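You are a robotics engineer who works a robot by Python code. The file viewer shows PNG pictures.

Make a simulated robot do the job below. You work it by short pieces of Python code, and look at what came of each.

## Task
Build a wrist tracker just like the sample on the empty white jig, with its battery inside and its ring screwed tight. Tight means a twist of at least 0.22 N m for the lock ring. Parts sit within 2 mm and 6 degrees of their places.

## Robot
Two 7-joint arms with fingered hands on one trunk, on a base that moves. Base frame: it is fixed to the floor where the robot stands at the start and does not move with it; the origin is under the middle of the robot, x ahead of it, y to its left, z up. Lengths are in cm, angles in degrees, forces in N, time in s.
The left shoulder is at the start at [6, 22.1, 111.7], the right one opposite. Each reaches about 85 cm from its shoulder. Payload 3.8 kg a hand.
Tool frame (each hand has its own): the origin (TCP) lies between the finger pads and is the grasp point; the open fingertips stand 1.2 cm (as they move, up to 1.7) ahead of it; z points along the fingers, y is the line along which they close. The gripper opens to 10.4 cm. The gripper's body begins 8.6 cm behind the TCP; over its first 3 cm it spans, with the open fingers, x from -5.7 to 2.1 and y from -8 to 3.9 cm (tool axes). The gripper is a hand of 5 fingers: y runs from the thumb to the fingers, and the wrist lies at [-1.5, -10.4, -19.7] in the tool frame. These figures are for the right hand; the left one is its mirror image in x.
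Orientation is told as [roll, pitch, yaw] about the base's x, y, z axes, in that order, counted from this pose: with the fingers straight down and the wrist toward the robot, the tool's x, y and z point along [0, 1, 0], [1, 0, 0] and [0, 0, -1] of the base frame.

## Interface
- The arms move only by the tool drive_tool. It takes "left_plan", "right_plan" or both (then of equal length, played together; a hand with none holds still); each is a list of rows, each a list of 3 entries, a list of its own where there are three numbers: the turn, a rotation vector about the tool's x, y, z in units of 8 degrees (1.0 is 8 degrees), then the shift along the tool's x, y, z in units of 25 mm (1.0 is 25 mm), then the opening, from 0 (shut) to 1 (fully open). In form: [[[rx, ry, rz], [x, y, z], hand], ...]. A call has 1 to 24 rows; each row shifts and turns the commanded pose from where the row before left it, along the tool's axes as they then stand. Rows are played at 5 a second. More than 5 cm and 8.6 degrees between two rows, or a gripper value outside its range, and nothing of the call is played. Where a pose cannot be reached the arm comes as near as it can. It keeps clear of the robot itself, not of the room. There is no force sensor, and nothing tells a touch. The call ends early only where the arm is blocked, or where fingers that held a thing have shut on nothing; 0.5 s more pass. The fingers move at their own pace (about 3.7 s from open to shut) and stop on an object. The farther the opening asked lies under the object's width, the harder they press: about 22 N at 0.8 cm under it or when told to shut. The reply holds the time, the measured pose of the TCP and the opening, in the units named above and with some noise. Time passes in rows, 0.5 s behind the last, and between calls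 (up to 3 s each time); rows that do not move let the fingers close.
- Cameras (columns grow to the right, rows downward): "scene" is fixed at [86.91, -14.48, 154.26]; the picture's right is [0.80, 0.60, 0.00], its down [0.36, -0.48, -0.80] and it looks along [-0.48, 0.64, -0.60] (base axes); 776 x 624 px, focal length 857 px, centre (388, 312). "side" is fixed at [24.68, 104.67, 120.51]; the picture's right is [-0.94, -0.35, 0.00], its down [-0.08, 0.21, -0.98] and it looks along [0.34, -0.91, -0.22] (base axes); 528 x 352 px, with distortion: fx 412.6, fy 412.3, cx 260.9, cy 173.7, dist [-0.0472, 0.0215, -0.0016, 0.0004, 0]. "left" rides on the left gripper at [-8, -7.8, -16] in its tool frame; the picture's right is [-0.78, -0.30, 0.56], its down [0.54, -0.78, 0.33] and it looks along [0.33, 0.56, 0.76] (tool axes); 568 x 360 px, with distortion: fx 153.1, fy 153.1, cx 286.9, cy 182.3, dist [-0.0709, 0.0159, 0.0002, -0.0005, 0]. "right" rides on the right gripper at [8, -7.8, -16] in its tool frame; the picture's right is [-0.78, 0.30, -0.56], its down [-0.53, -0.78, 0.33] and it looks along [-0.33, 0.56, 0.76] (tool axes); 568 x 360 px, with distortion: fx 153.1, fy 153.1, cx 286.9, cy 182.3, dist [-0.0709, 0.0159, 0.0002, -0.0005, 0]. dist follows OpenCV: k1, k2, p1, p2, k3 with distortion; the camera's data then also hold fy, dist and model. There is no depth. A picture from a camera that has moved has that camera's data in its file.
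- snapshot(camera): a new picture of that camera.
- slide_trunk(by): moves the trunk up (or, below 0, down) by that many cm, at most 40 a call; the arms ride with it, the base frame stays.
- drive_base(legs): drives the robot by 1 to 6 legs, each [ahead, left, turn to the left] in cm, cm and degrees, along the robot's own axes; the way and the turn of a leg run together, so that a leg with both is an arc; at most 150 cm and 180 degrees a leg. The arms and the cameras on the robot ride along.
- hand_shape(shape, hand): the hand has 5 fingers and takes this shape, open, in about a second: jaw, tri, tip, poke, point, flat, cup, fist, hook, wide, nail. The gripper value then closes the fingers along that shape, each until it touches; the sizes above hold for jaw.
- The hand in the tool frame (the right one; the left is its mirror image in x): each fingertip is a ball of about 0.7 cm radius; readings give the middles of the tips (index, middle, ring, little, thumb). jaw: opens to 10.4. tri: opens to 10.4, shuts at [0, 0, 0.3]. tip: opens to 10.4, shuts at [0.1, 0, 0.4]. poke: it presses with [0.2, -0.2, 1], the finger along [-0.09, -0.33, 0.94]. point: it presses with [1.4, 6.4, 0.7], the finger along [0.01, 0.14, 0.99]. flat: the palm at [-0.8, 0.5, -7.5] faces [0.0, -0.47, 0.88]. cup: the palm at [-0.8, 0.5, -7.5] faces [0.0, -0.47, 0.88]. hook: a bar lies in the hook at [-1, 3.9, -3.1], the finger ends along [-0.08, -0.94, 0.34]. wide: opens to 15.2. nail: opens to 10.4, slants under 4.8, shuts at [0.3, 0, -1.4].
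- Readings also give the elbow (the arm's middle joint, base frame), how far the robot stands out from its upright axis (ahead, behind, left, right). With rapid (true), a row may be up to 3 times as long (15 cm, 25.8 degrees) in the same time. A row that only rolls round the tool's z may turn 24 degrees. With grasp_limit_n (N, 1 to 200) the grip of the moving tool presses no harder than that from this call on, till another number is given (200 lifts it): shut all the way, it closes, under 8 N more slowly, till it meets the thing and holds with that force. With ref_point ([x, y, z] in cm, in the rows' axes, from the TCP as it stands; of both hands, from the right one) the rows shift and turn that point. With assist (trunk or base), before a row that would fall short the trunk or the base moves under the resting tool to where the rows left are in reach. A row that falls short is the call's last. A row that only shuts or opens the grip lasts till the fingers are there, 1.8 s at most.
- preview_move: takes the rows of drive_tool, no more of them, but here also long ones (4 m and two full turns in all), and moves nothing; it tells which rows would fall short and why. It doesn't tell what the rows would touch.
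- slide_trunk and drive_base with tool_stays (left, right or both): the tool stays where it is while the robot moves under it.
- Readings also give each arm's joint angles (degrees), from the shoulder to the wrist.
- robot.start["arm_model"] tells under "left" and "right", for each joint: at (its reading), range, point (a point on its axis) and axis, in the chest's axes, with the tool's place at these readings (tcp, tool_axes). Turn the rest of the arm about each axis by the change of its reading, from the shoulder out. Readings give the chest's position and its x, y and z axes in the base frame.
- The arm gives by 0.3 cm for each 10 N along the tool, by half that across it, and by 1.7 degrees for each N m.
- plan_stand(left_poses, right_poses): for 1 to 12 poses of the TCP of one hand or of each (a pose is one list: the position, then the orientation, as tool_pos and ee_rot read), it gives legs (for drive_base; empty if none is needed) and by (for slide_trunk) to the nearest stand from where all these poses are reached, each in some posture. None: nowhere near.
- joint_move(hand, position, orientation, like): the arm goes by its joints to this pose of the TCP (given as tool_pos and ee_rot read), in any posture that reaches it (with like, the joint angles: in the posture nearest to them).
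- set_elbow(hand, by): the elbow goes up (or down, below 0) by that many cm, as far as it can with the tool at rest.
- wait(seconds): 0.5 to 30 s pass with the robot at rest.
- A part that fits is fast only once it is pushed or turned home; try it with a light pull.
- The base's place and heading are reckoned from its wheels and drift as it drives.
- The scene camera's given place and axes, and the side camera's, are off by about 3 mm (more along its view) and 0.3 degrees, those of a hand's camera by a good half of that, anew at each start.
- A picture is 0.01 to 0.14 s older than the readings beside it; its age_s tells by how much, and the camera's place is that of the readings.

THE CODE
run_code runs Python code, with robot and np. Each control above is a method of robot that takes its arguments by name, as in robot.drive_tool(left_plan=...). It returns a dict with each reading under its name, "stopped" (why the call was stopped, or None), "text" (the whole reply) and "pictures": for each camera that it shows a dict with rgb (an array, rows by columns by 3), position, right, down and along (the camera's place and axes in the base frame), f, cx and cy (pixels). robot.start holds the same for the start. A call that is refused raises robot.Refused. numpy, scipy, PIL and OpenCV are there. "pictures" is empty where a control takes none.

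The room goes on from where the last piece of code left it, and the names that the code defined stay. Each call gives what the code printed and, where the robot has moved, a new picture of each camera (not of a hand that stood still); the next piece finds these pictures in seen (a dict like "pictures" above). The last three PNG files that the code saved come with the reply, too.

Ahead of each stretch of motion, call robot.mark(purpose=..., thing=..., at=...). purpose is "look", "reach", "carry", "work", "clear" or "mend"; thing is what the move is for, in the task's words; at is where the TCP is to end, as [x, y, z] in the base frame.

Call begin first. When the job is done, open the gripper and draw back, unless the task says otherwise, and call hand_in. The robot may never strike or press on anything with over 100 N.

Request:
begin()

```text
The code runs in /workdir/runs/start0.
time_s: 0.0
left_tool_pos: [39.02, 48.15, 115.2]
left_ee_rot: [-0.1, 0.0, 0.0]
left_gripper_width: 10.33
left_shape: jaw
left_fingertips: [[-0.54, 5.85, 0.33], [1.08, 5.9, 0.37], [2.83, 5.98, 0.03], [4.38, 5.65, -1.86], [-0.02, -5.94, 0.2]]
left_joint angles: [24.5, 78.0, 38.9, 105.0, 83.1, -108.1, 7.7]
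left_elbow: [9.34, 51.29, 108.0]
right_tool_pos: [53.96, 6.12, 113.66]
right_ee_rot: [0.1, 0.0, -0.1]
right_gripper_width: 10.39
right_shape: jaw
right_fingertips: [[0.57, 5.73, 0.32], [-1.13, 5.88, 0.42], [-2.75, 5.84, 0.0], [-4.25, 5.64, -1.89], [0.04, -5.91, 0.18]]
right_joint angles: [115.7, 9.4, -72.2, 81.3, -113.3, 99.9, -113.4]
right_elbow: [33.85, -24.19, 120.5]
trunk travel left (down, up): [-19.8, 25.8]
robot x, y, heading: [-0.12, 0.21, -0.1]
stands out: [61.6, 31.6, 57.0, 31.1]
chest position: [2.12, -0.06, 112.42]
chest axes: [[0.9846, 0.0, -0.1748], [0.0, 1.0, -0.0001], [0.1748, 0.0001, 0.9846]]
at 0 s; pictures: scene, right, left, side
```

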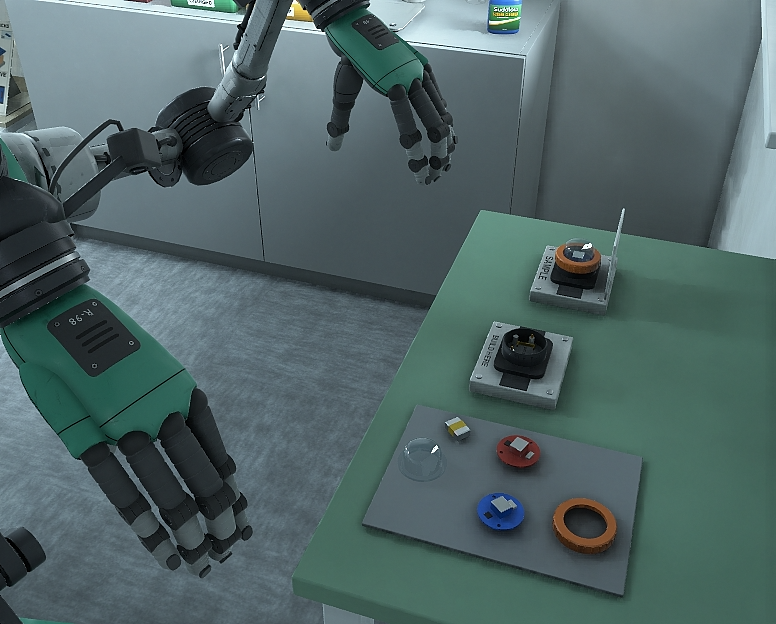

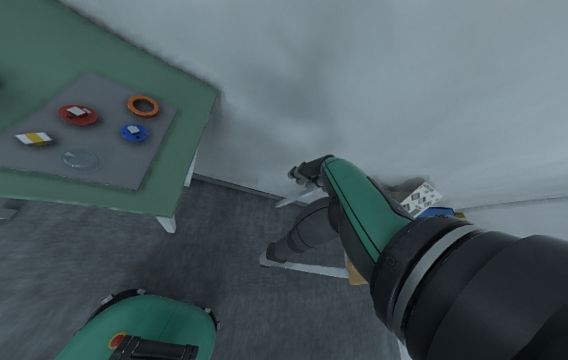

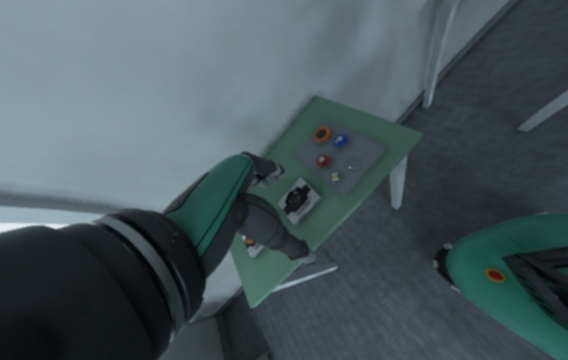

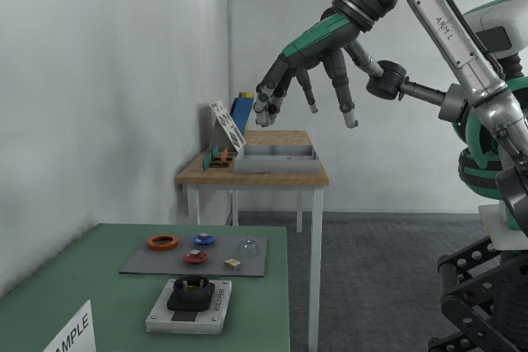

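```python
from PIL import Image
import cv2
P=robot.start['pictures']
for k,v in P.items():
    print(k,{a:(b if a!='rgb' else b.shape) for a,b in v.items()})
print(robot.start['arm_model'])
def crop(p,box,s,name):
    im=Image.fromarray(p['rgb']).crop(box)
    im=im.resize((int(im.width*s),int(im.height*s)),Image.BICUBIC); im.save(name)
crop(P['scene'],(510,195,650,325),7,'a.png')
crop(P['scene'],(455,305,595,420),7,'b.png')
crop(P['scene'],(380,395,640,575),4.5,'c.png')
```

```text
scene {'position': array([ 86.91, -14.48, 154.26]), 'right': array([0.8026, 0.5966, 0.    ]), 'down': array([ 0.3551, -0.4776, -0.8036]), 'along': array([-0.4794,  0.6449, -0.5952]), 'f': 857.2, 'cx': 388.0, 'cy': 312.0, 'age_s': 0.037, 'rgb': (624, 776, 3)}
right {'position': array([ 46.31,  14.15, 129.58]), 'right': array([ 0.297 , -0.7761,  0.5564]), 'down': array([-0.7767, -0.5353, -0.332 ]), 'along': array([ 0.5554, -0.3335, -0.7618]), 'f': 153.1, 'cx': 286.9, 'cy': 182.3, 'fy': 153.1, 'dist': array([-0.0709,  0.0159,  0.0002, -0.0005,  0.    ]), 'model': 'radial', 'age_s': 0.038, 'rgb': (360, 568, 3)}
left {'position': array([ 31.08,  40.35, 131.38]), 'right': array([-0.2965, -0.777 , -0.5553]), 'down': array([-0.7779,  0.5338, -0.3315]), 'along': array([ 0.554 ,  0.3336, -0.7628]), 'f': 153.1, 'cx': 286.9, 'cy': 182.3, 'fy': 153.1, 'dist': array([-0.0709,  0.0159,  0.0002, -0.0005,  0.    ]), 'model': 'radial', 'age_s': 0.034, 'rgb': (360, 568, 3)}
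side {'position': array([ 24.68, 104.67, 120.51]), 'right': array([-0.9365, -0.3506,  0.    ]), 'down': array([-0.0777,  0.2077, -0.9751]), 'along': array([ 0.3419, -0.9132, -0.2217]), 'f': 412.6, 'cx': 260.9, 'cy': 173.7, 'fy': 412.3, 'dist': array([-0.0472,  0.0215, -0.0016,  0.0004,  0.    ]), 'model': 'radial', 'age_s': 0.028, 'rgb': (352, 528, 3)}
{'left': {'at': [24.53, 78.03, 38.92, 105.02, 83.08, -108.07, 7.73], 'range': [[-66.0, 170.0], [-23.0, 147.0], [-147.0, 147.0], [2.0, 144.0], [-164.0, 164.0], [-115.0, 115.0], [-172.0, 172.0]], 'point': [[3.97, 15.19, 0.02], [3.97, 22.09, 0.03], [4.72, 30.66, -1.63], [7.82, 51.05, -2.87], [12.77, 52.6, 6.72], [22.02, 49.75, 26.81], [26.04, 49.74, 23.07]], 'axis': [[0.0, -1.0, -0.0001], [0.9097, 0.0, 0.4153], [-0.0861, -0.9783, 0.1886], [0.8876, -0.1613, -0.4315], [-0.4148, 0.1279, -0.9009], [-0.0922, -0.9909, -0.0982], [-0.732, 0.0006, 0.6813]], 'slides': [False, False, False, False, False, False, False], 'tcp': [35.74, 48.24, 9.22], 'tool_axes': [[0.0006, 1.0, -0.0002], [0.9846, -0.0005, 0.1746], [0.1746, -0.0003, -0.9846]]}, 'right': {'at': [115.71, 9.38, -72.19, 81.3, -113.29, 99.87, -113.43], 'range': [[-66.0, 170.0], [-23.0, 147.0], [-147.0, 147.0], [2.0, 144.0], [-164.0, 164.0], [-115.0, 115.0], [-172.0, 172.0]], 'point': [[3.97, -15.22, 0.02], [3.97, -22.13, 0.02], [11.76, -23.55, 3.77], [29.95, -24.11, 13.54], [34.03, -15.52, 18.87], [37.18, 4.64, 27.88], [41.21, 4.64, 24.13]], 'axis': [[0.0, -1.0, -0.0001], [0.434, 0.0001, -0.9009], [0.8889, -0.163, 0.4282], [-0.4581, -0.3019, 0.8361], [0.1414, 0.9038, 0.4038], [-0.625, 0.3979, -0.6717], [0.7321, 0.0001, -0.6812]], 'slides': [False, False, False, False, False, False, False], 'tcp': [50.91, 6.14, 10.28], 'tool_axes': [[0.0001, 1.0, 0.0002], [0.9846, -0.0001, 0.1747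], [0.1747, 0.0002, -0.9846]]}}
at 0 s; pictures: a.png, b.png, c.png
```

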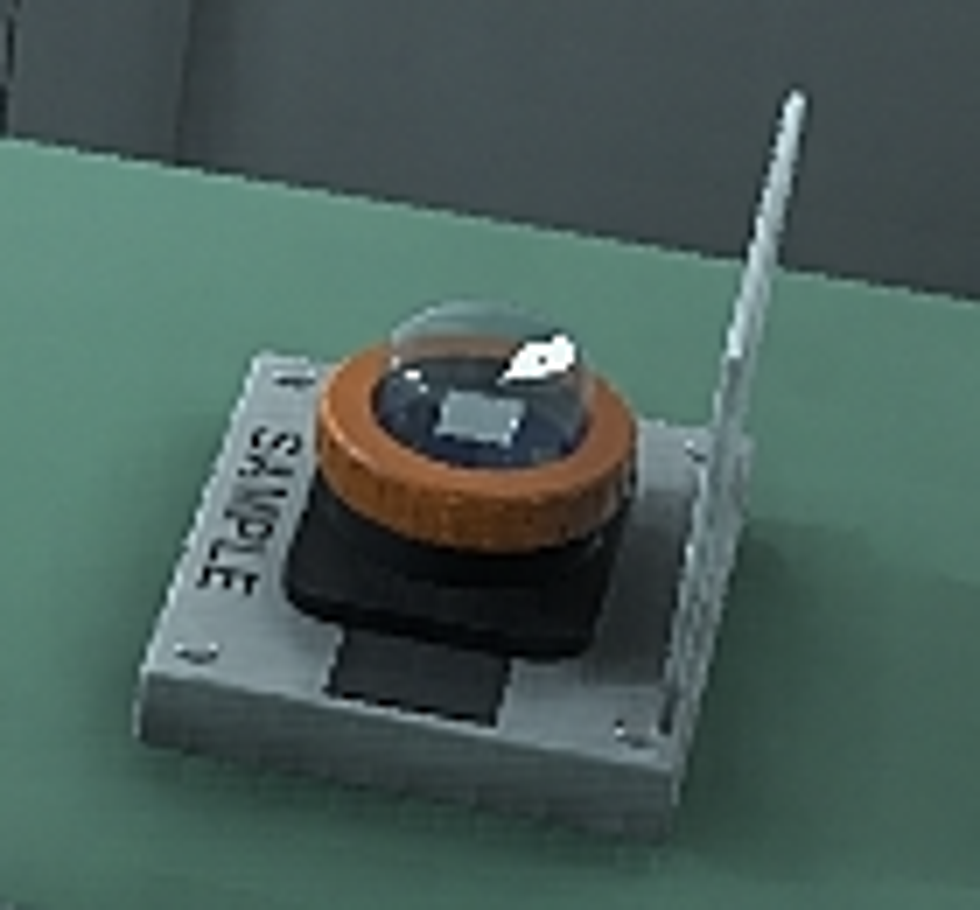

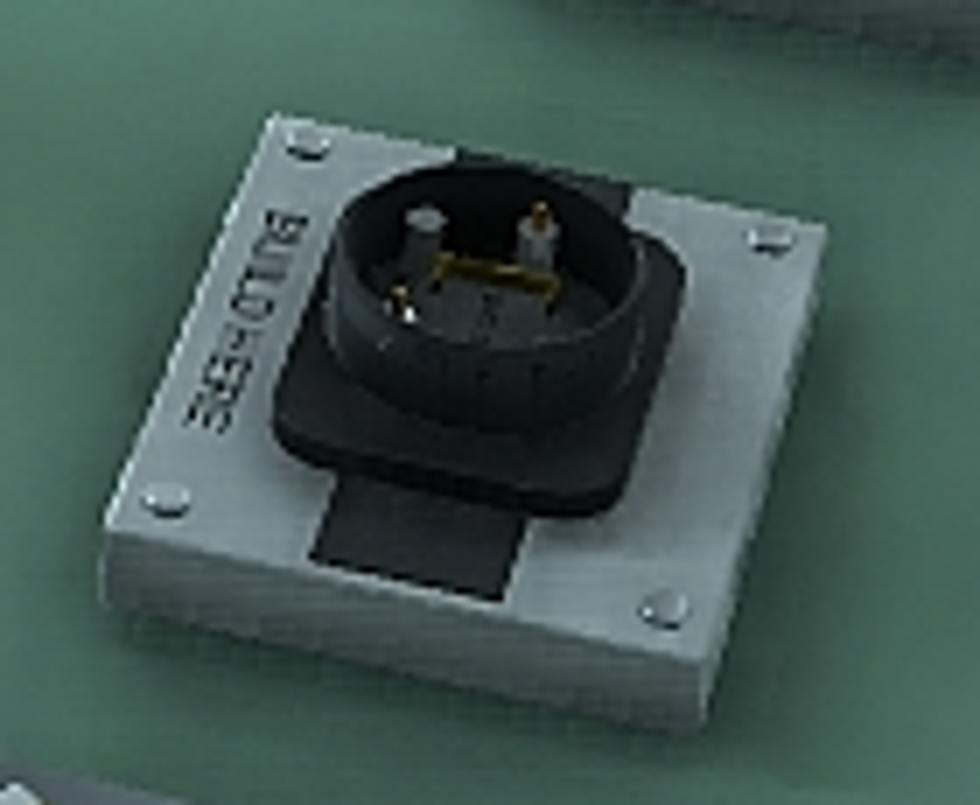

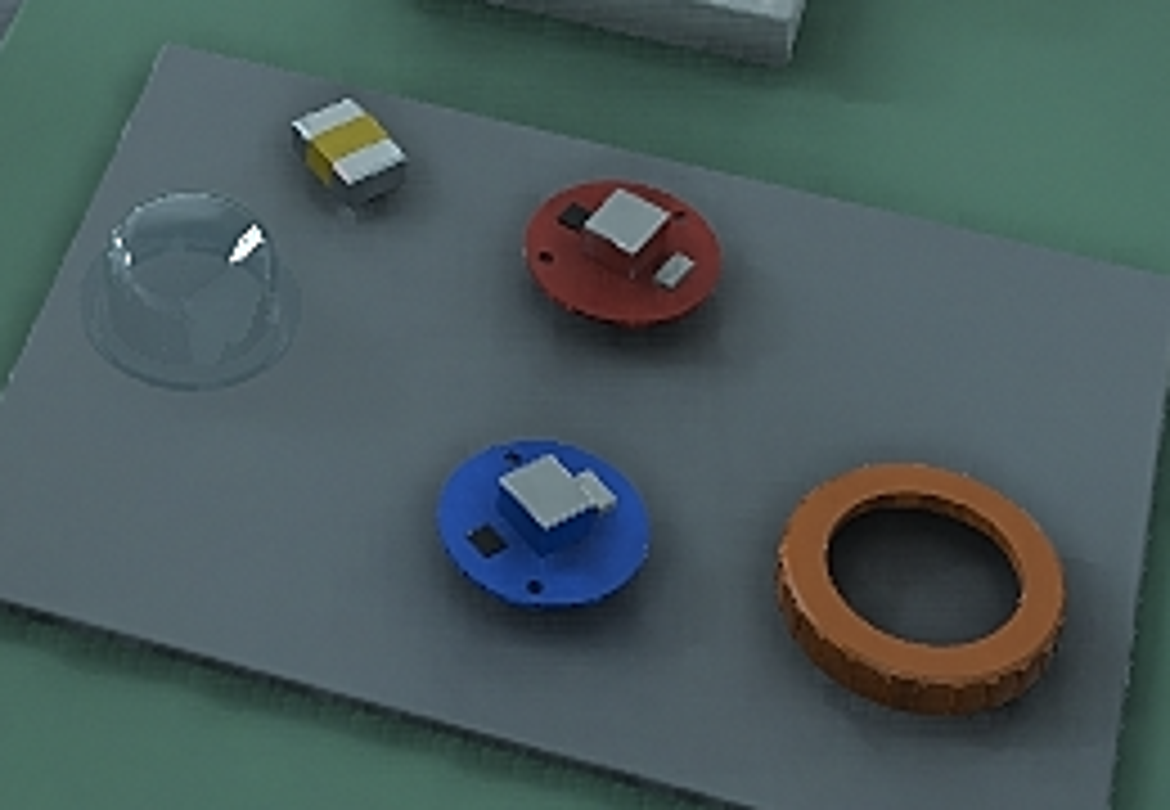

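```python
def avg(cam,n=8):
    ims=[];
    for i in range(n):
        r=robot.snapshot(camera=cam); p=r['pictures'][cam]; ims.append(p['rgb'].astype(float))
    q=dict(p); q['f32']=np.mean(ims,0); q['rgb']=np.clip(q['f32'],0,255).astype(np.uint8); q['all']=ims
    return q
S=avg('scene',12); D=avg('side',12); R0=avg('right',8); L0=avg('left',8)
print(np.std(S['all'],0).mean(), S['position'],R0['position'])
def crop(p,box,s,name,gam=1.0,grid=None):
    a=p['f32'] if 'f32' in p else p['rgb'].astype(float)
    a=a[box[1]:box[3],box[0]:box[2]]
    a=255*(a/255)**gam
    a=cv2.resize(a.astype(np.float32),None,fx=s,fy=s,interpolation=cv2.INTER_CUBIC)
    a=np.clip(a,0,255).astype(np.uint8).copy()
    if grid:
        for x in range(-(-box[0]//grid)*grid,box[2],grid):
            X=int((x-box[0]+.5)*s); cv2.line(a,(X,0),(X,8),(255,255,0),1); cv2.putText(a,str(x),(X-12,20),0,0.4,(255,255,0),1)
        for y in range(-(-box[1]//grid)*grid,box[3],grid):
            Y=int((y-box[1]+.5)*s); cv2.line(a,(0,Y),(8,Y),(255,255,0),1); cv2.putText(a,str(y),(10,Y+4),0,0.4,(255,255,0),1)
    if name: Image.fromarray(a).save(name)
    return a
crop(S,(545,228,615,293),14,'a.png',0.7,10)
crop(S,(488,318,560,385),14,'b.png',0.5,10)
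crop(D,(110,220,290,345),6,'c.png',0.7,10)
```

```text
0.7137039682022086 [ 86.91 -14.48 154.26] [ 46.31  14.15 129.58]
at 0 s; pictures: a.png, b.png, c.png
```

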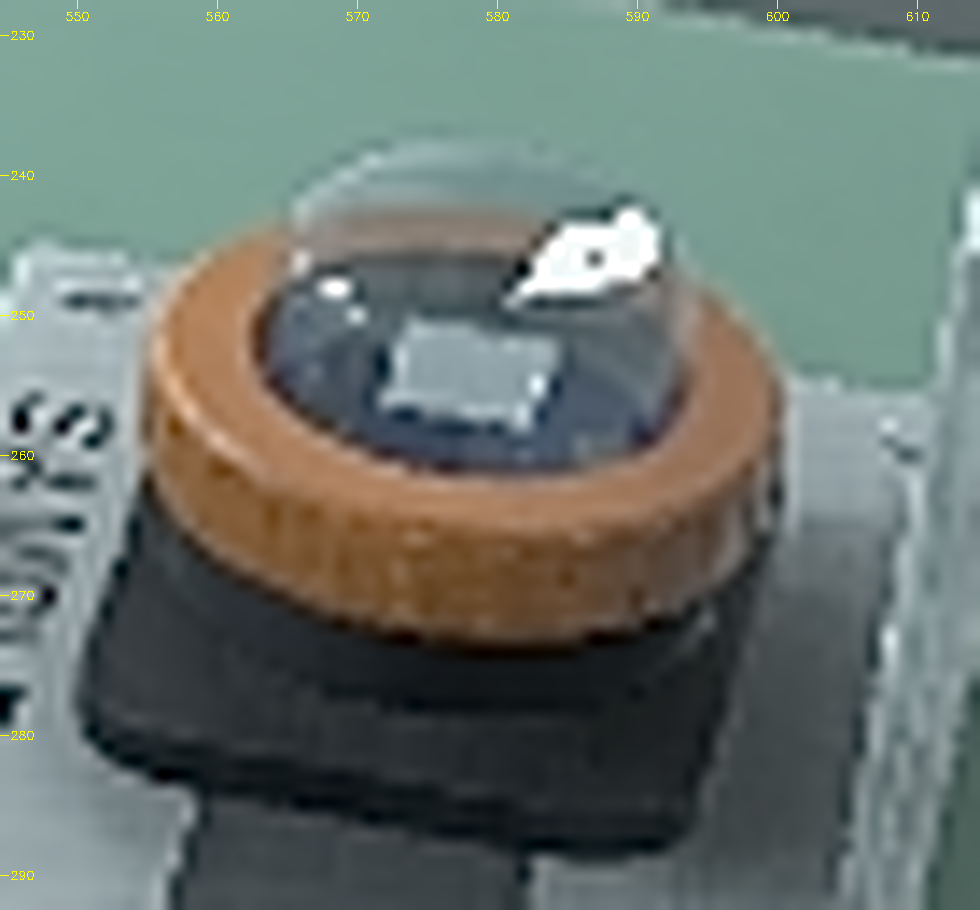

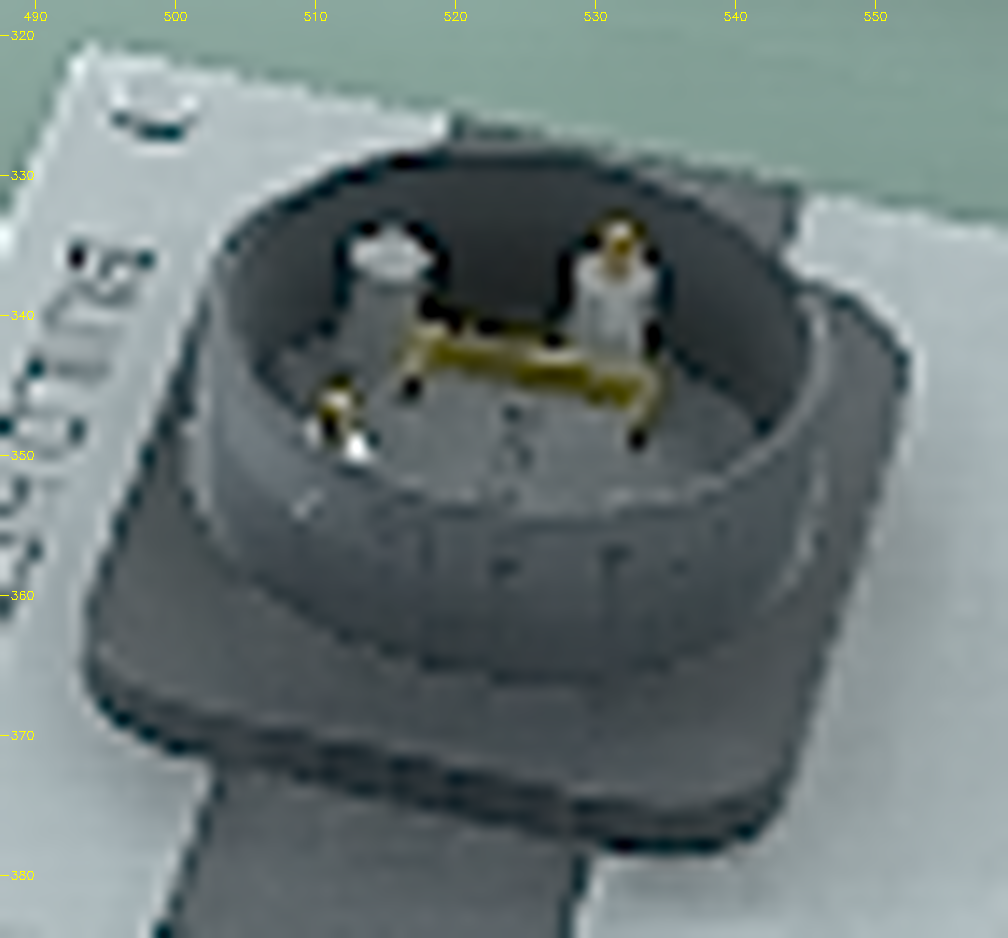

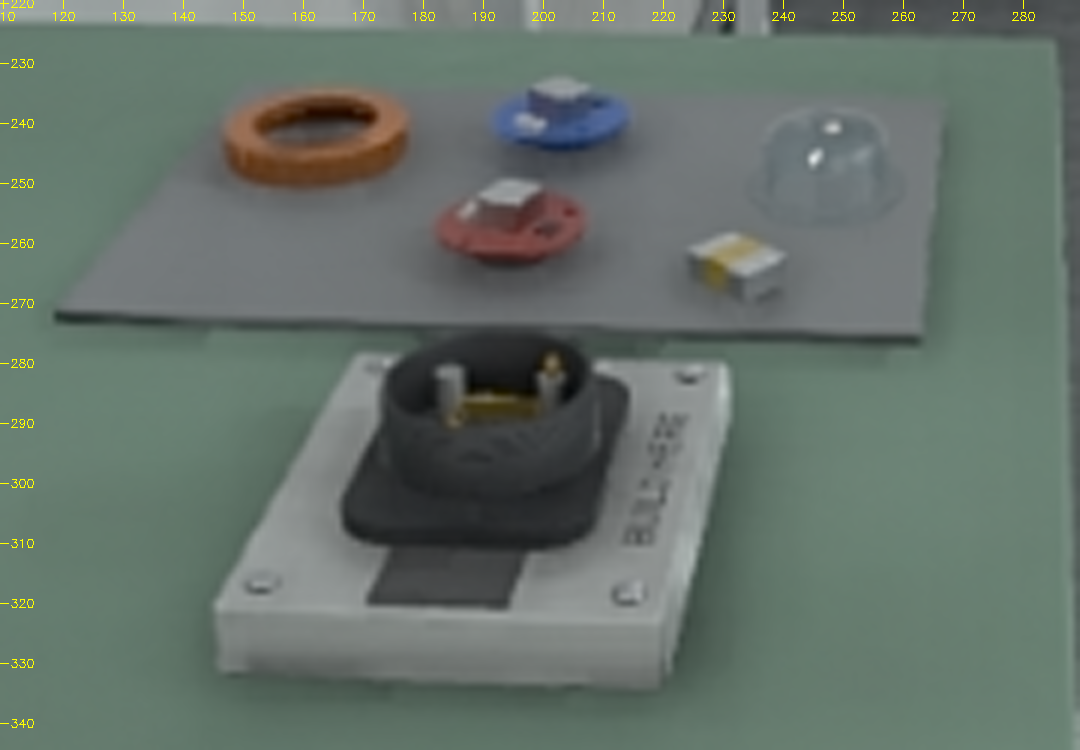

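```python
def Kd(p):
    K=np.array([[p['f'],0,p['cx']],[0,p.get('fy',p['f']),p['cy']],[0,0,1.]]); d=np.array(p.get('dist',np.zeros(5)),float); return K,d
def Rc(p):
    M=np.array([p['right'],p['down'],p['along']],float); U,_,Vt=np.linalg.svd(M); return U@Vt
def ray(p,uv):
    K,d=Kd(p); n=cv2.undistortPointsIter(np.array([[uv]],float),K,d,None,None,(3,100,1e-9))[0,0]
    v=Rc(p).T@np.array([n[0],n[1],1]); return np.array(p['position'],float),v/np.linalg.norm(v)
def proj(p,X):
    X=np.atleast_2d(X).astype(float); K,d=Kd(p); c=(X-p['position'])@Rc(p).T
    return cv2.projectPoints(c,np.zeros(3),np.zeros(3),K,d)[0].reshape(-1,2)
def onz(p,uv,z):
    o,v=ray(p,uv); return o+v*(z-o[2])/v[2]
def tri(*obs):
    A=np.zeros((3,3));b=np.zeros(3)
    for p,uv in obs:
        o,v=ray(p,uv); M=np.eye(3)-np.outer(v,v); A+=M;b+=M@o
    X=np.linalg.solve(A,b)
    return X.round(2),[ (proj(p,X)[0]-uv).round(1) for p,uv in obs]
np.set_printoptions(suppress=True,precision=3,linewidth=150)
crop(S,(460,310,590,415),8,'a.png',0.8,10)
crop(S,(355,395,650,600),4,'b.png',0.8,10)
crop(R0,(0,60,200,200),6,'c.png',0.7,10)
```

```text
at 0 s; pictures: a.png, b.png, c.png
```

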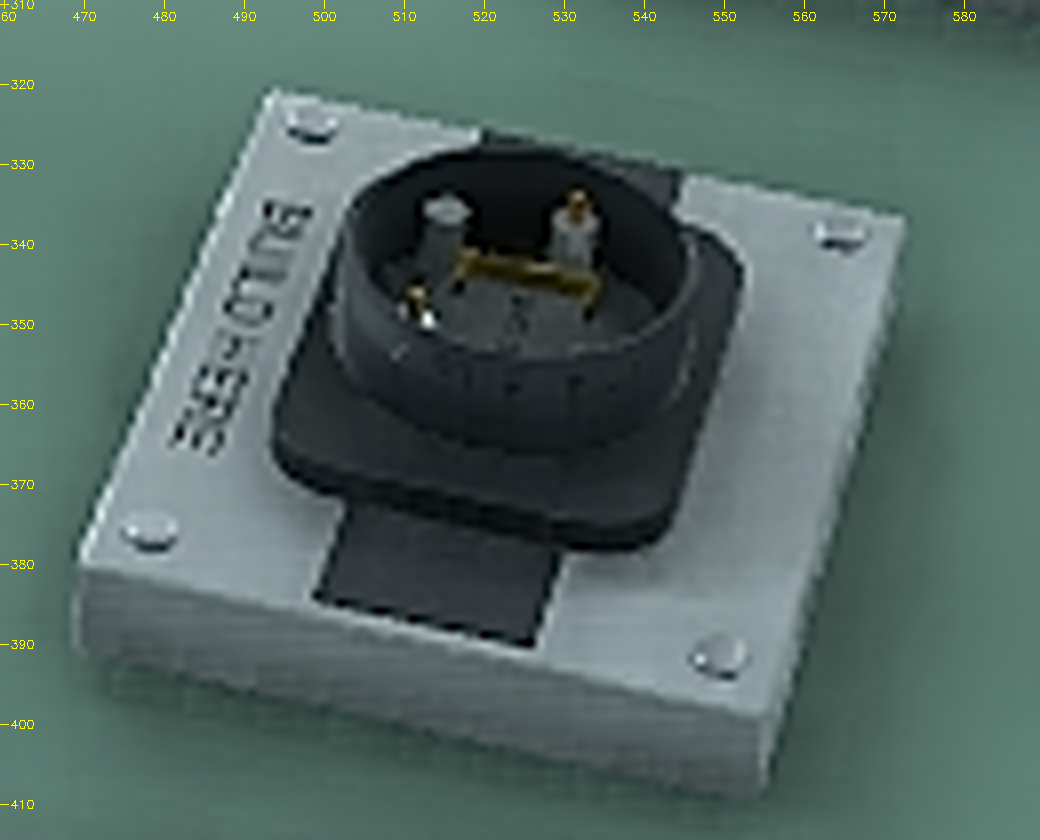

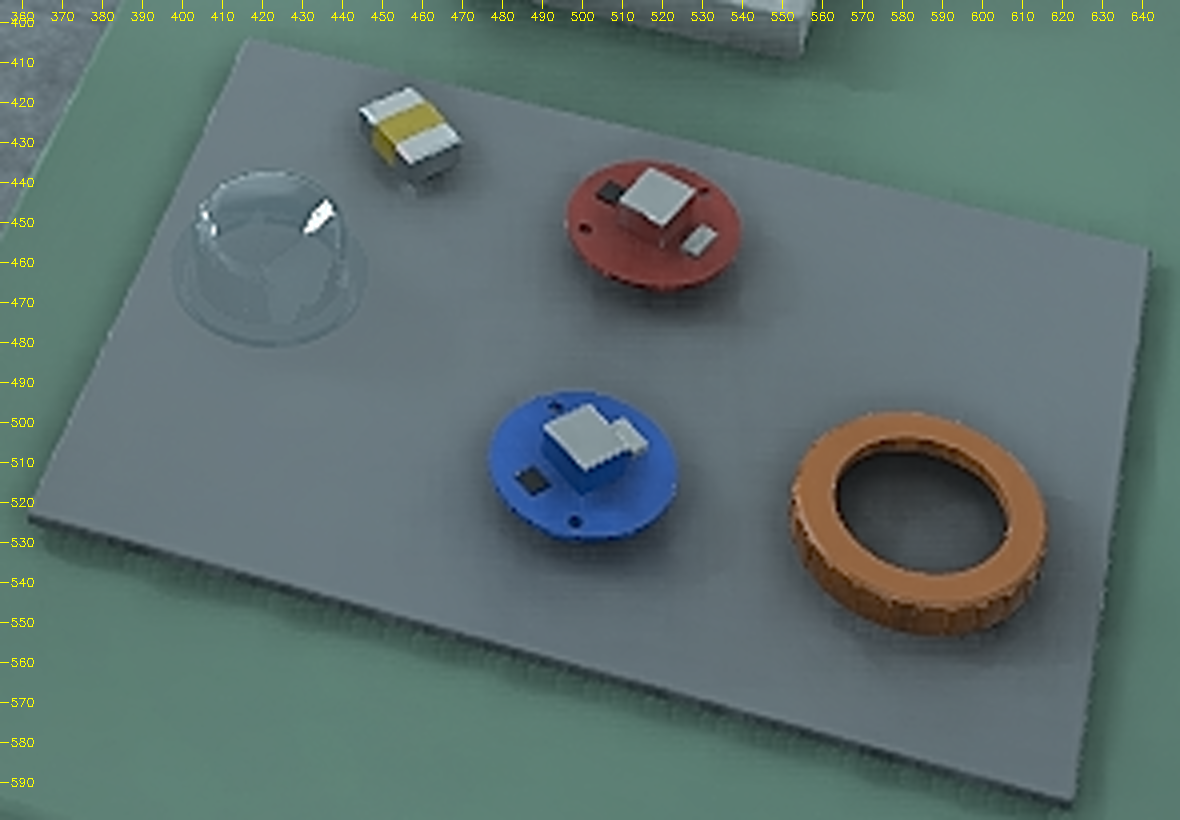

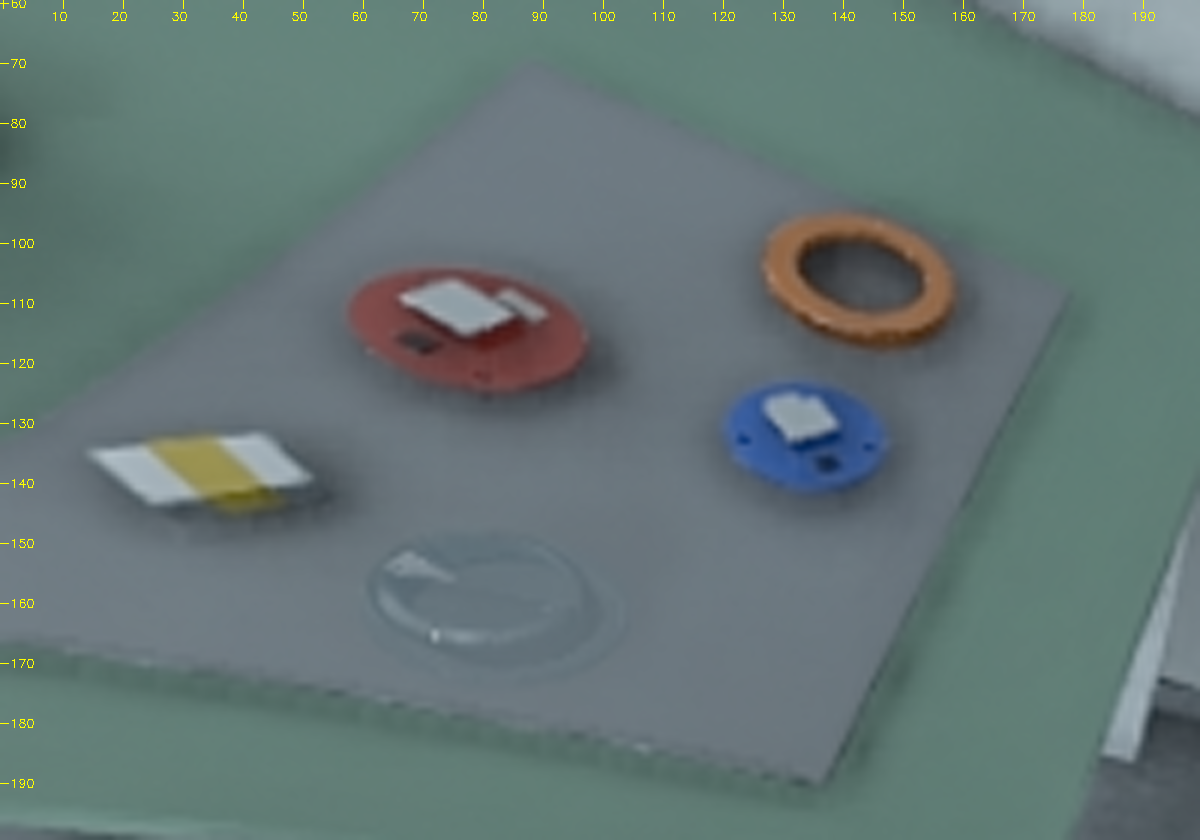

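```python
def px(box,s,x,y): return np.array([box[0]+x/s-.5,box[1]+y/s-.5])
sa=lambda x,y:px((460,310),8,x,y); sb=lambda x,y:px((355,395),4,x,y); dd=lambda x,y:px((110,220),6,x,y); rr=lambda x,y:px((0,60),6,x,y)
pts={
'matFL':[(S,sb(247,39)),(D,dd(922,335))],
'matFR':[(S,sb(1150,249)),(D,dd(55,312)),(R0,rr(535,58))],
'matNL':[(S,sb(29,514)),(D,dd(948,102)),(R0,rr(820,782))],
'matNR':[(S,sb(1074,797)),(R0,rr(1073,290))],
'jigFL':[(S,sa(273,90)),(D,dd(664,620))],
'jigFR':[(S,sa(907,218)),(D,dd(215,606))],
'jigNL':[(S,sa(80,560)),(D,dd(728,363))],
'jigNR':[(S,sa(772,717)),(D,dd(358,354))],
'scrFL':[(S,sa(311,120)),(D,dd(629,592))],
'scrFR':[(S,sa(841,231)),(D,dd(261,580))],
'scrNL':[(S,sa(151,528)),(D,dd(690,372))],
'pinN':[(S,sa(417,291)),(D,dd(553,358))],
'blueTop':[(S,sb(586,437)),(D,dd(560,88)),(R0,rr(801,420))],
'redTop':[(S,sb(658,196)),(D,dd(511,190)),(R0,rr(458,307))],
'batTop':[(S,sb(410,126)),(D,dd(738,253)),(R0,rr(202,470))],
'ringTop':[(S,sb(920,507)),(D,dd(316,122)),(R0,rr(859,274))],
}
for k,o in pts.items(): print(k,*tri(*o))
```

```text
matFL [46.76 44.77 88.37] [array([-0.5, -0.1]), array([-0.4,  0.1])]
matFR [70.66 52.22 88.43] [array([0.8, 0.7]), array([-0.4, -0.7]), array([-0.8,  0.5])]
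matNL [52.29 27.72 88.4 ] [array([-0.7,  0.4]), array([-1.3, -0.3]), array([-0.8,  0.9])]
matNR [76.02 35.17 88.72] [array([-0.2,  0.3]), array([-0.1, -0.1])]
jigFL [46.49 61.85 89.68] [array([-0.8, -0.1]), array([-0.7,  0.1])]
jigFR [55.93 64.86 89.65] [array([-0.5,  0. ]), array([-0.4, -0. ])]
jigNL [50.08 50.58 89.72] [array([-0.6, -0.1]), array([-0.4,  0. ])]
jigNR [59.55 53.54 89.67] [array([-0.7,  0. ]), array([-0.5, -0. ])]
scrFL [47.51 61.36 89.85] [array([-0.3, -0. ]), array([-0.3,  0. ])]
scrFR [55.39 63.82 89.81] [array([-0.1,  0. ]), array([-0.1, -0. ])]
scrNL [50.64 51.64 89.87] [array([-0.3, -0. ]), array([-0.2,  0. ])]
pinN [52.2  56.07 92.12] [array([-0.5, -0. ]), array([-0.4,  0. ])]
blueTop [62.76 36.17 90.54] [array([0. , 0.6]), array([-0.2, -0.2]), array([-0.4,  0.1])]
redTop [60.12 44.22 90.55] [array([-0.3,  0.5]), array([-0.4, -0.3]), array([-0.6,  0.1])]
batTop [52.94 43.62 89.4 ] [array([-0.4,  0.2]), array([-0.4, -0.1]), array([-0.5,  0. ])]
ringTop [69.87 39.85 89.64] [array([ 0.2, -0.1]), array([-0. , -0.1]), array([-0. ,  0.1])]
at 0 s; pictures: none, as the robot has not moved
```

```python
crop(S,(495,320,555,375),18,'a.png',0.55,5)
crop(D,(165,268,220,315),20,'b.png',0.55,5)
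crop(L0,(230,115,370,265),7,'c.png',0.7,10)
```

```text
at 0 s; pictures: a.png, b.png, c.png
```

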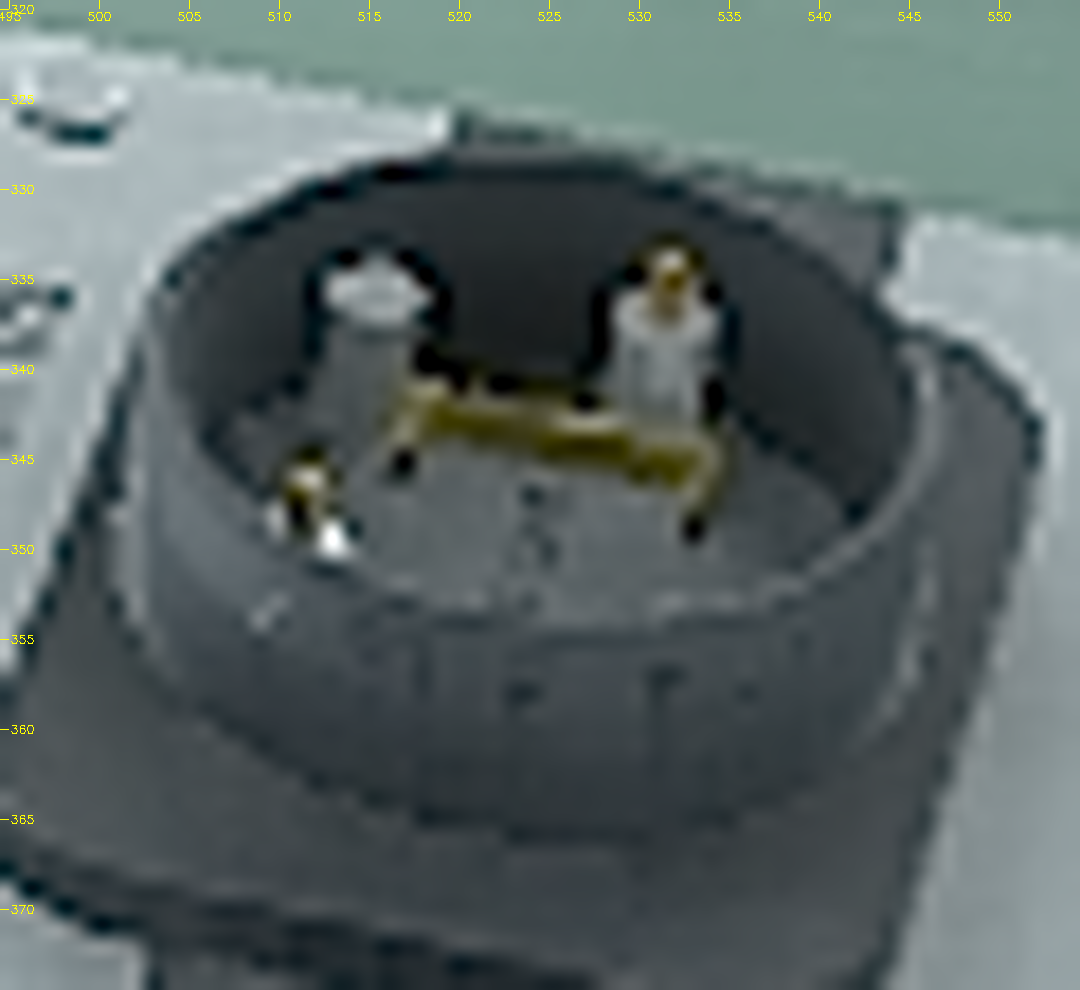

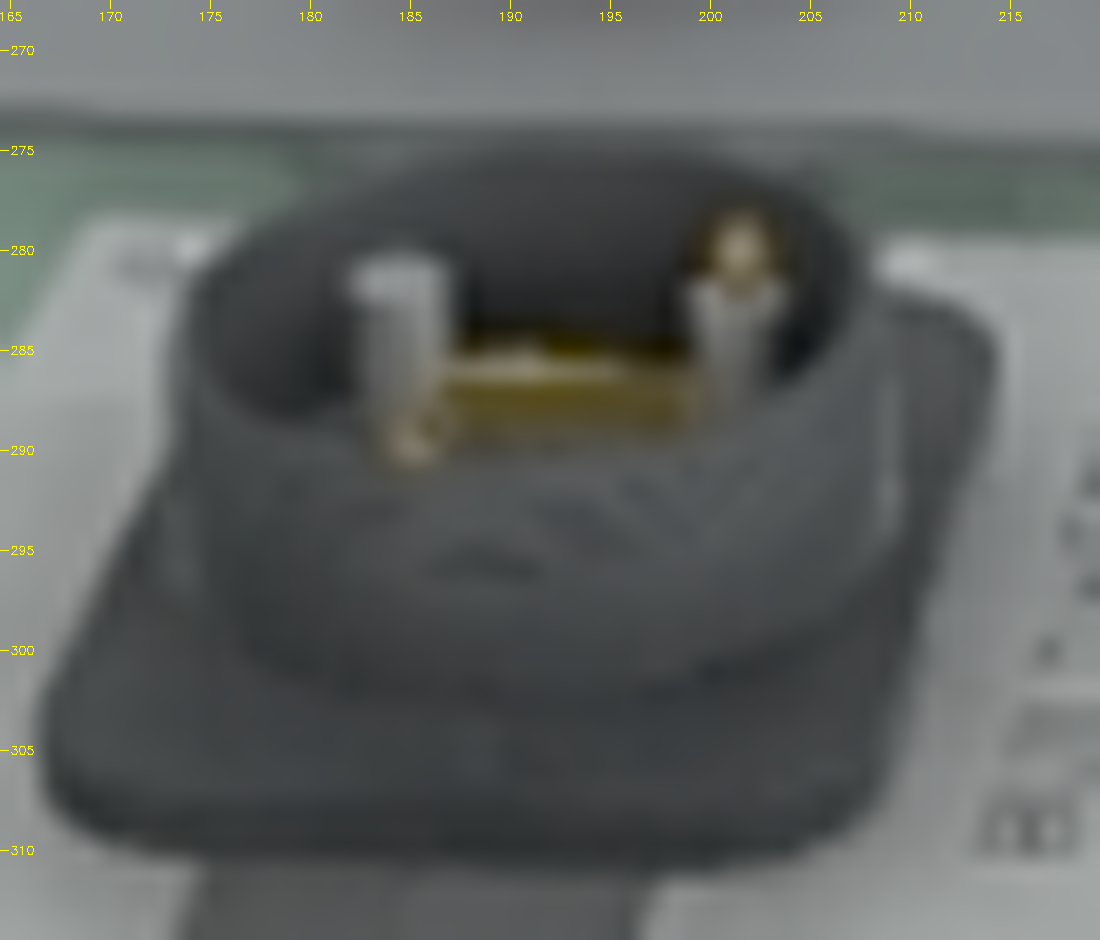

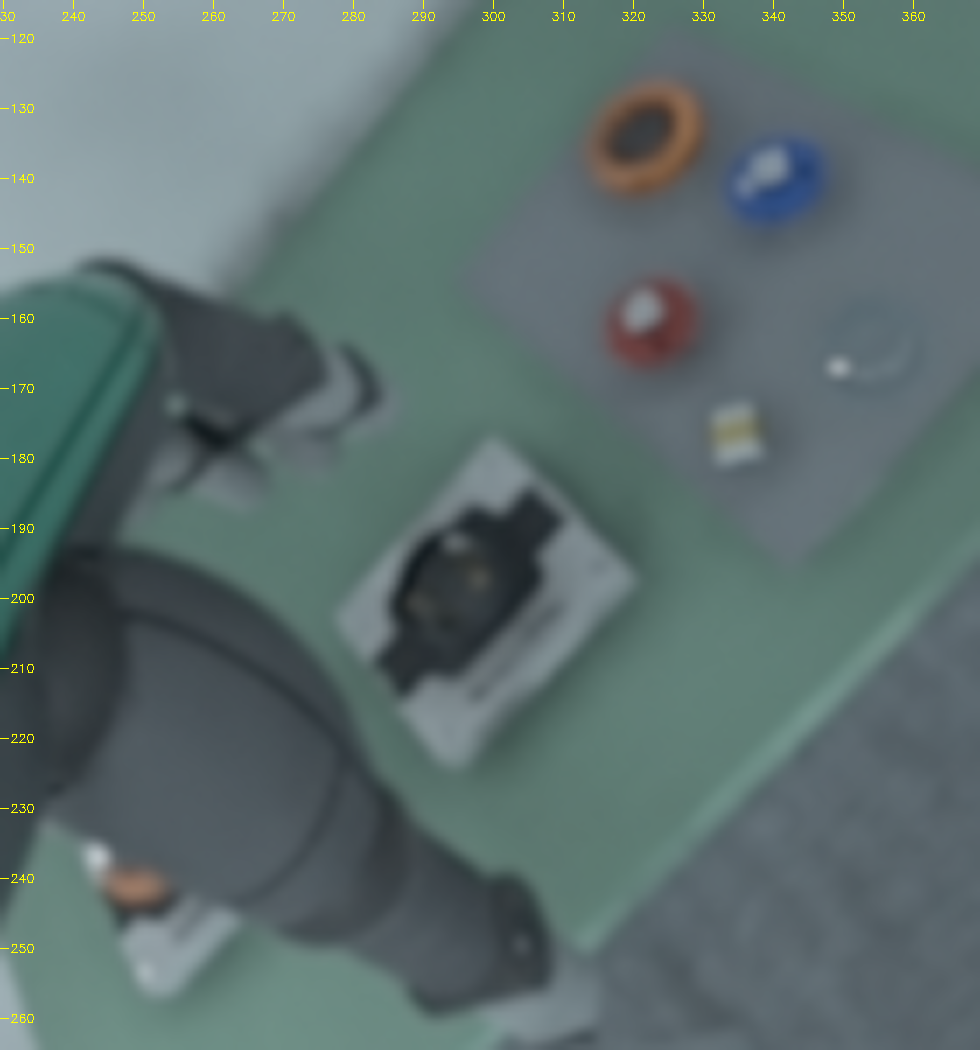

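```python
from scipy.optimize import least_squares
J={k:tri(*pts[k])[0] for k in ['jigFL','jigFR','jigNL','jigNR']}
JS={k:onz(S,pts[k][0][1],89.68) for k in J}
for Q in (J,JS):
    C=np.mean(list(Q.values()),0)
    u=(Q['jigFR']-Q['jigFL']+Q['jigNR']-Q['jigNL'])/2; v=(Q['jigFR']+Q['jigFL']-Q['jigNR']-Q['jigNL'])/2
    print(C,np.linalg.norm(u),np.linalg.norm(v),np.degrees(np.arctan2(u[1],u[0])),np.degrees(np.arctan2(v[1],v[0]))-90)
JA=17.6
def Rz(a): a=np.radians(a); return np.array([[np.cos(a),-np.sin(a),0],[np.sin(a),np.cos(a),0],[0,0,1]])
C0=np.array([C[0],C[1],0])
tj=lambda X:(Rz(JA).T@(np.array(X)-C0)).round(2)
fj=lambda x:Rz(JA)@np.array(x,float)+C0
a=lambda x,y:px((495,320),18,x,y); b=lambda x,y:px((165,268),20,x,y)
print('pinN',tj(tri((S,a(308,473)),(D,b(740,240)))[0]))
print('pinF',tj(tri((S,a(672,260)),(D,b(415,440)))[0]))
for z in (91.5,91.6,91.7,91.8):
    print(z,'postFL',tj(onz(S,a(375,292),z)),'postFR',tj(onz(S,a(667,320),z)),'postNR',tj(onz(D,b(400,277),z)),'postNL',tj(onz(D,b(738,290),z)))
for z in (90.1,90.2,90.3,90.4,90.5,90.6):
    print(z,'yel top',tj(onz(S,a(410,382),z)),tj(onz(S,a(728,438),z)),'bot',tj(onz(S,a(425,437),z)),tj(onz(S,a(695,487),z)),'side top',tj(onz(D,b(560,365),z)),'bot',tj(onz(D,b(560,425),z)),'ears',tj(onz(S,a(403,463),z)),tj(onz(S,a(693,528),z)))
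def fitcirc(obs,x0):
    def f(q):
        r=[]
        for p,uv in obs:
            X=onz(p,uv,q[2]); r.append(np.hypot(*(X[:2]-q[:2]))-q[3])
        return r
    s=least_squares(f,x0); return s.x,np.abs(s.fun).max()
obs=[(S,a(*q)) for q in [(140,340),(210,232),(350,163),(520,145),(700,180),(860,275),(940,410),(880,540),(750,615),(600,637),(430,612),(280,540),(180,450)]]+[(D,b(*q)) for q in [(178,330),(260,225),(420,160),(600,135),(760,160),(872,265),(810,380),(650,450),(400,470),(240,430)]]
q,e=fitcirc(obs,[53,57.7,92,2.6]); print(q,tj(q[:3]),e)
obs=[(S,a(*q)) for q in [(160,340),(225,245),(350,183),(520,165),(700,200),(850,290),(918,410),(865,525),(745,598),(600,617),(430,592),(200,440)]]
print([np.hypot(*(onz(p,uv,q[2])[:2]-q[:2])).round(2) for p,uv in obs])
print('base circle',[ (z,[np.hypot(*(onz(S,a(*w),z)[:2]-q[:2])).round(2) for w in [(570,840),(380,812),(760,800),(200,700)]]) for z in (90.0,90.1,90.2,90.3)])
```

```text
[53.013 57.708 89.68 ] 9.915081946206998 11.856388573254511 17.521218007034886 17.70140730416462
[53.074 57.747 89.68 ] 9.91128467882129 11.82611972076907 17.338636361178015 17.659039711796126
pinN [-1.33 -1.28 92.09]
pinF [ 0.4   1.72 92.05]
91.5 postFL [-1.4   1.49 91.5 ] postFR [ 0.48  1.82 91.5 ] postNR [ 1.25 -1.69 91.5 ] postNL [-1.28 -1.64 91.5 ]
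91.6 postFL [-1.38  1.36 91.6 ] postFR [ 0.5   1.69 91.6 ] postNR [ 1.21 -1.5  91.6 ] postNL [-1.32 -1.45 91.6 ]
91.7 postFL [-1.36  1.23 91.7 ] postFR [ 0.51  1.56 91.7 ] postNR [ 1.16 -1.31 91.7 ] postNL [-1.36 -1.26 91.7 ]
91.8 postFL [-1.34  1.1  91.8 ] postFR [ 0.53  1.43 91.8 ] postNR [ 1.11 -1.12 91.8 ] postNL [-1.4  -1.07 91.8 ]
90.1 yel top [-1.23  2.4  90.1 ] [ 0.9  2.5 90.1] bot [-1.01  1.85 90.1 ] [ 0.79  1.91 90.1 ] side top [ 0.4  -3.02 90.1 ] bot [ 0.2  -2.11 90.1 ] ears [-1.09  1.53 90.1 ] [ 0.86  1.48 90.1 ]
90.2 yel top [-1.21  2.27 90.2 ] [ 0.91  2.37 90.2 ] bot [-0.99  1.73 90.2 ] [ 0.81  1.79 90.2 ] side top [ 0.36 -2.84 90.2 ] bot [ 0.16 -1.92 90.2 ] ears [-1.07  1.41 90.2 ] [ 0.88  1.36 90.2 ]
90.3 yel top [-1.19  2.15 90.3 ] [ 0.93  2.25 90.3 ] bot [-0.98  1.6  90.3 ] [ 0.82  1.66 90.3 ] side top [ 0.31 -2.65 90.3 ] bot [ 0.12 -1.74 90.3 ] ears [-1.05  1.28 90.3 ] [ 0.89  1.23 90.3 ]
90.4 yel top [-1.18  2.02 90.4 ] [ 0.94  2.12 90.4 ] bot [-0.96  1.47 90.4 ] [ 0.84  1.54 90.4 ] side top [ 0.27 -2.47 90.4 ] bot [ 0.07 -1.56 90.4 ] ears [-1.04  1.16 90.4 ] [ 0.91  1.11 90.4 ]
90.5 yel top [-1.16  1.89 90.5 ] [ 0.96  1.99 90.5 ] bot [-0.94  1.35 90.5 ] [ 0.85  1.41 90.5 ] side top [ 0.22 -2.28 90.5 ] bot [ 0.03 -1.38 90.5 ] ears [-1.02  1.03 90.5 ] [ 0.92  0.98 90.5 ]
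90.6 yel top [-1.14  1.76 90.6 ] [ 0.97  1.86 90.6 ] bot [-0.92  1.22 90.6 ] [ 0.87  1.28 90.6 ] side top [ 0.18 -2.1  90.6 ] bot [-0.01 -1.19 90.6 ] ears [-1.    0.91 90.6 ] [ 0.94  0.86 90.6 ]
[53.026 57.685 92.22   2.519] [-0.06 -0.04 92.22] 0.11951592728204119
[np.float64(2.43), np.float64(2.36), np.float64(2.33), np.float64(2.32), np.float64(2.35), np.float64(2.38), np.float64(2.44), np.float64(2.4), np.float64(2.42), np.float64(2.38), np.float64(2.33), np.float64(2.32)]
base circle [(90.0, [np.float64(1.94), np.float64(1.94), np.float64(2.11), np.float64(2.12)]), (90.1, [np.float64(2.05), np.float64(2.05), np.float64(2.18), np.float64(2.17)]), (90.2, [np.float64(2.17), np.float64(2.17), np.float64(2.26), np.float64(2.23)]), (90.3, [np.float64(2.29), np.float64(2.28), np.float64(2.34), np.float64(2.29)])]
at 0 s; pictures: none, as the robot has not moved
```

```python
def hcat(ims,name):
    h=max(i.shape[0] for i in ims); Image.fromarray(np.hstack([np.pad(i,((0,h-i.shape[0]),(0,4),(0,0))) for i in ims])).save(name)
crop(S,(472,486,530,536),18,'a.png',0.7,5)
crop(S,(438,410,478,448),24,'b.png',0.7,5)
hcat([crop(D,(188,228,218,252),20,None,0.7,5),crop(D,(218,253,248,277),20,None,0.7,5)],'c.png')
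```

```text
at 0 s; pictures: a.png, b.png, c.png
```

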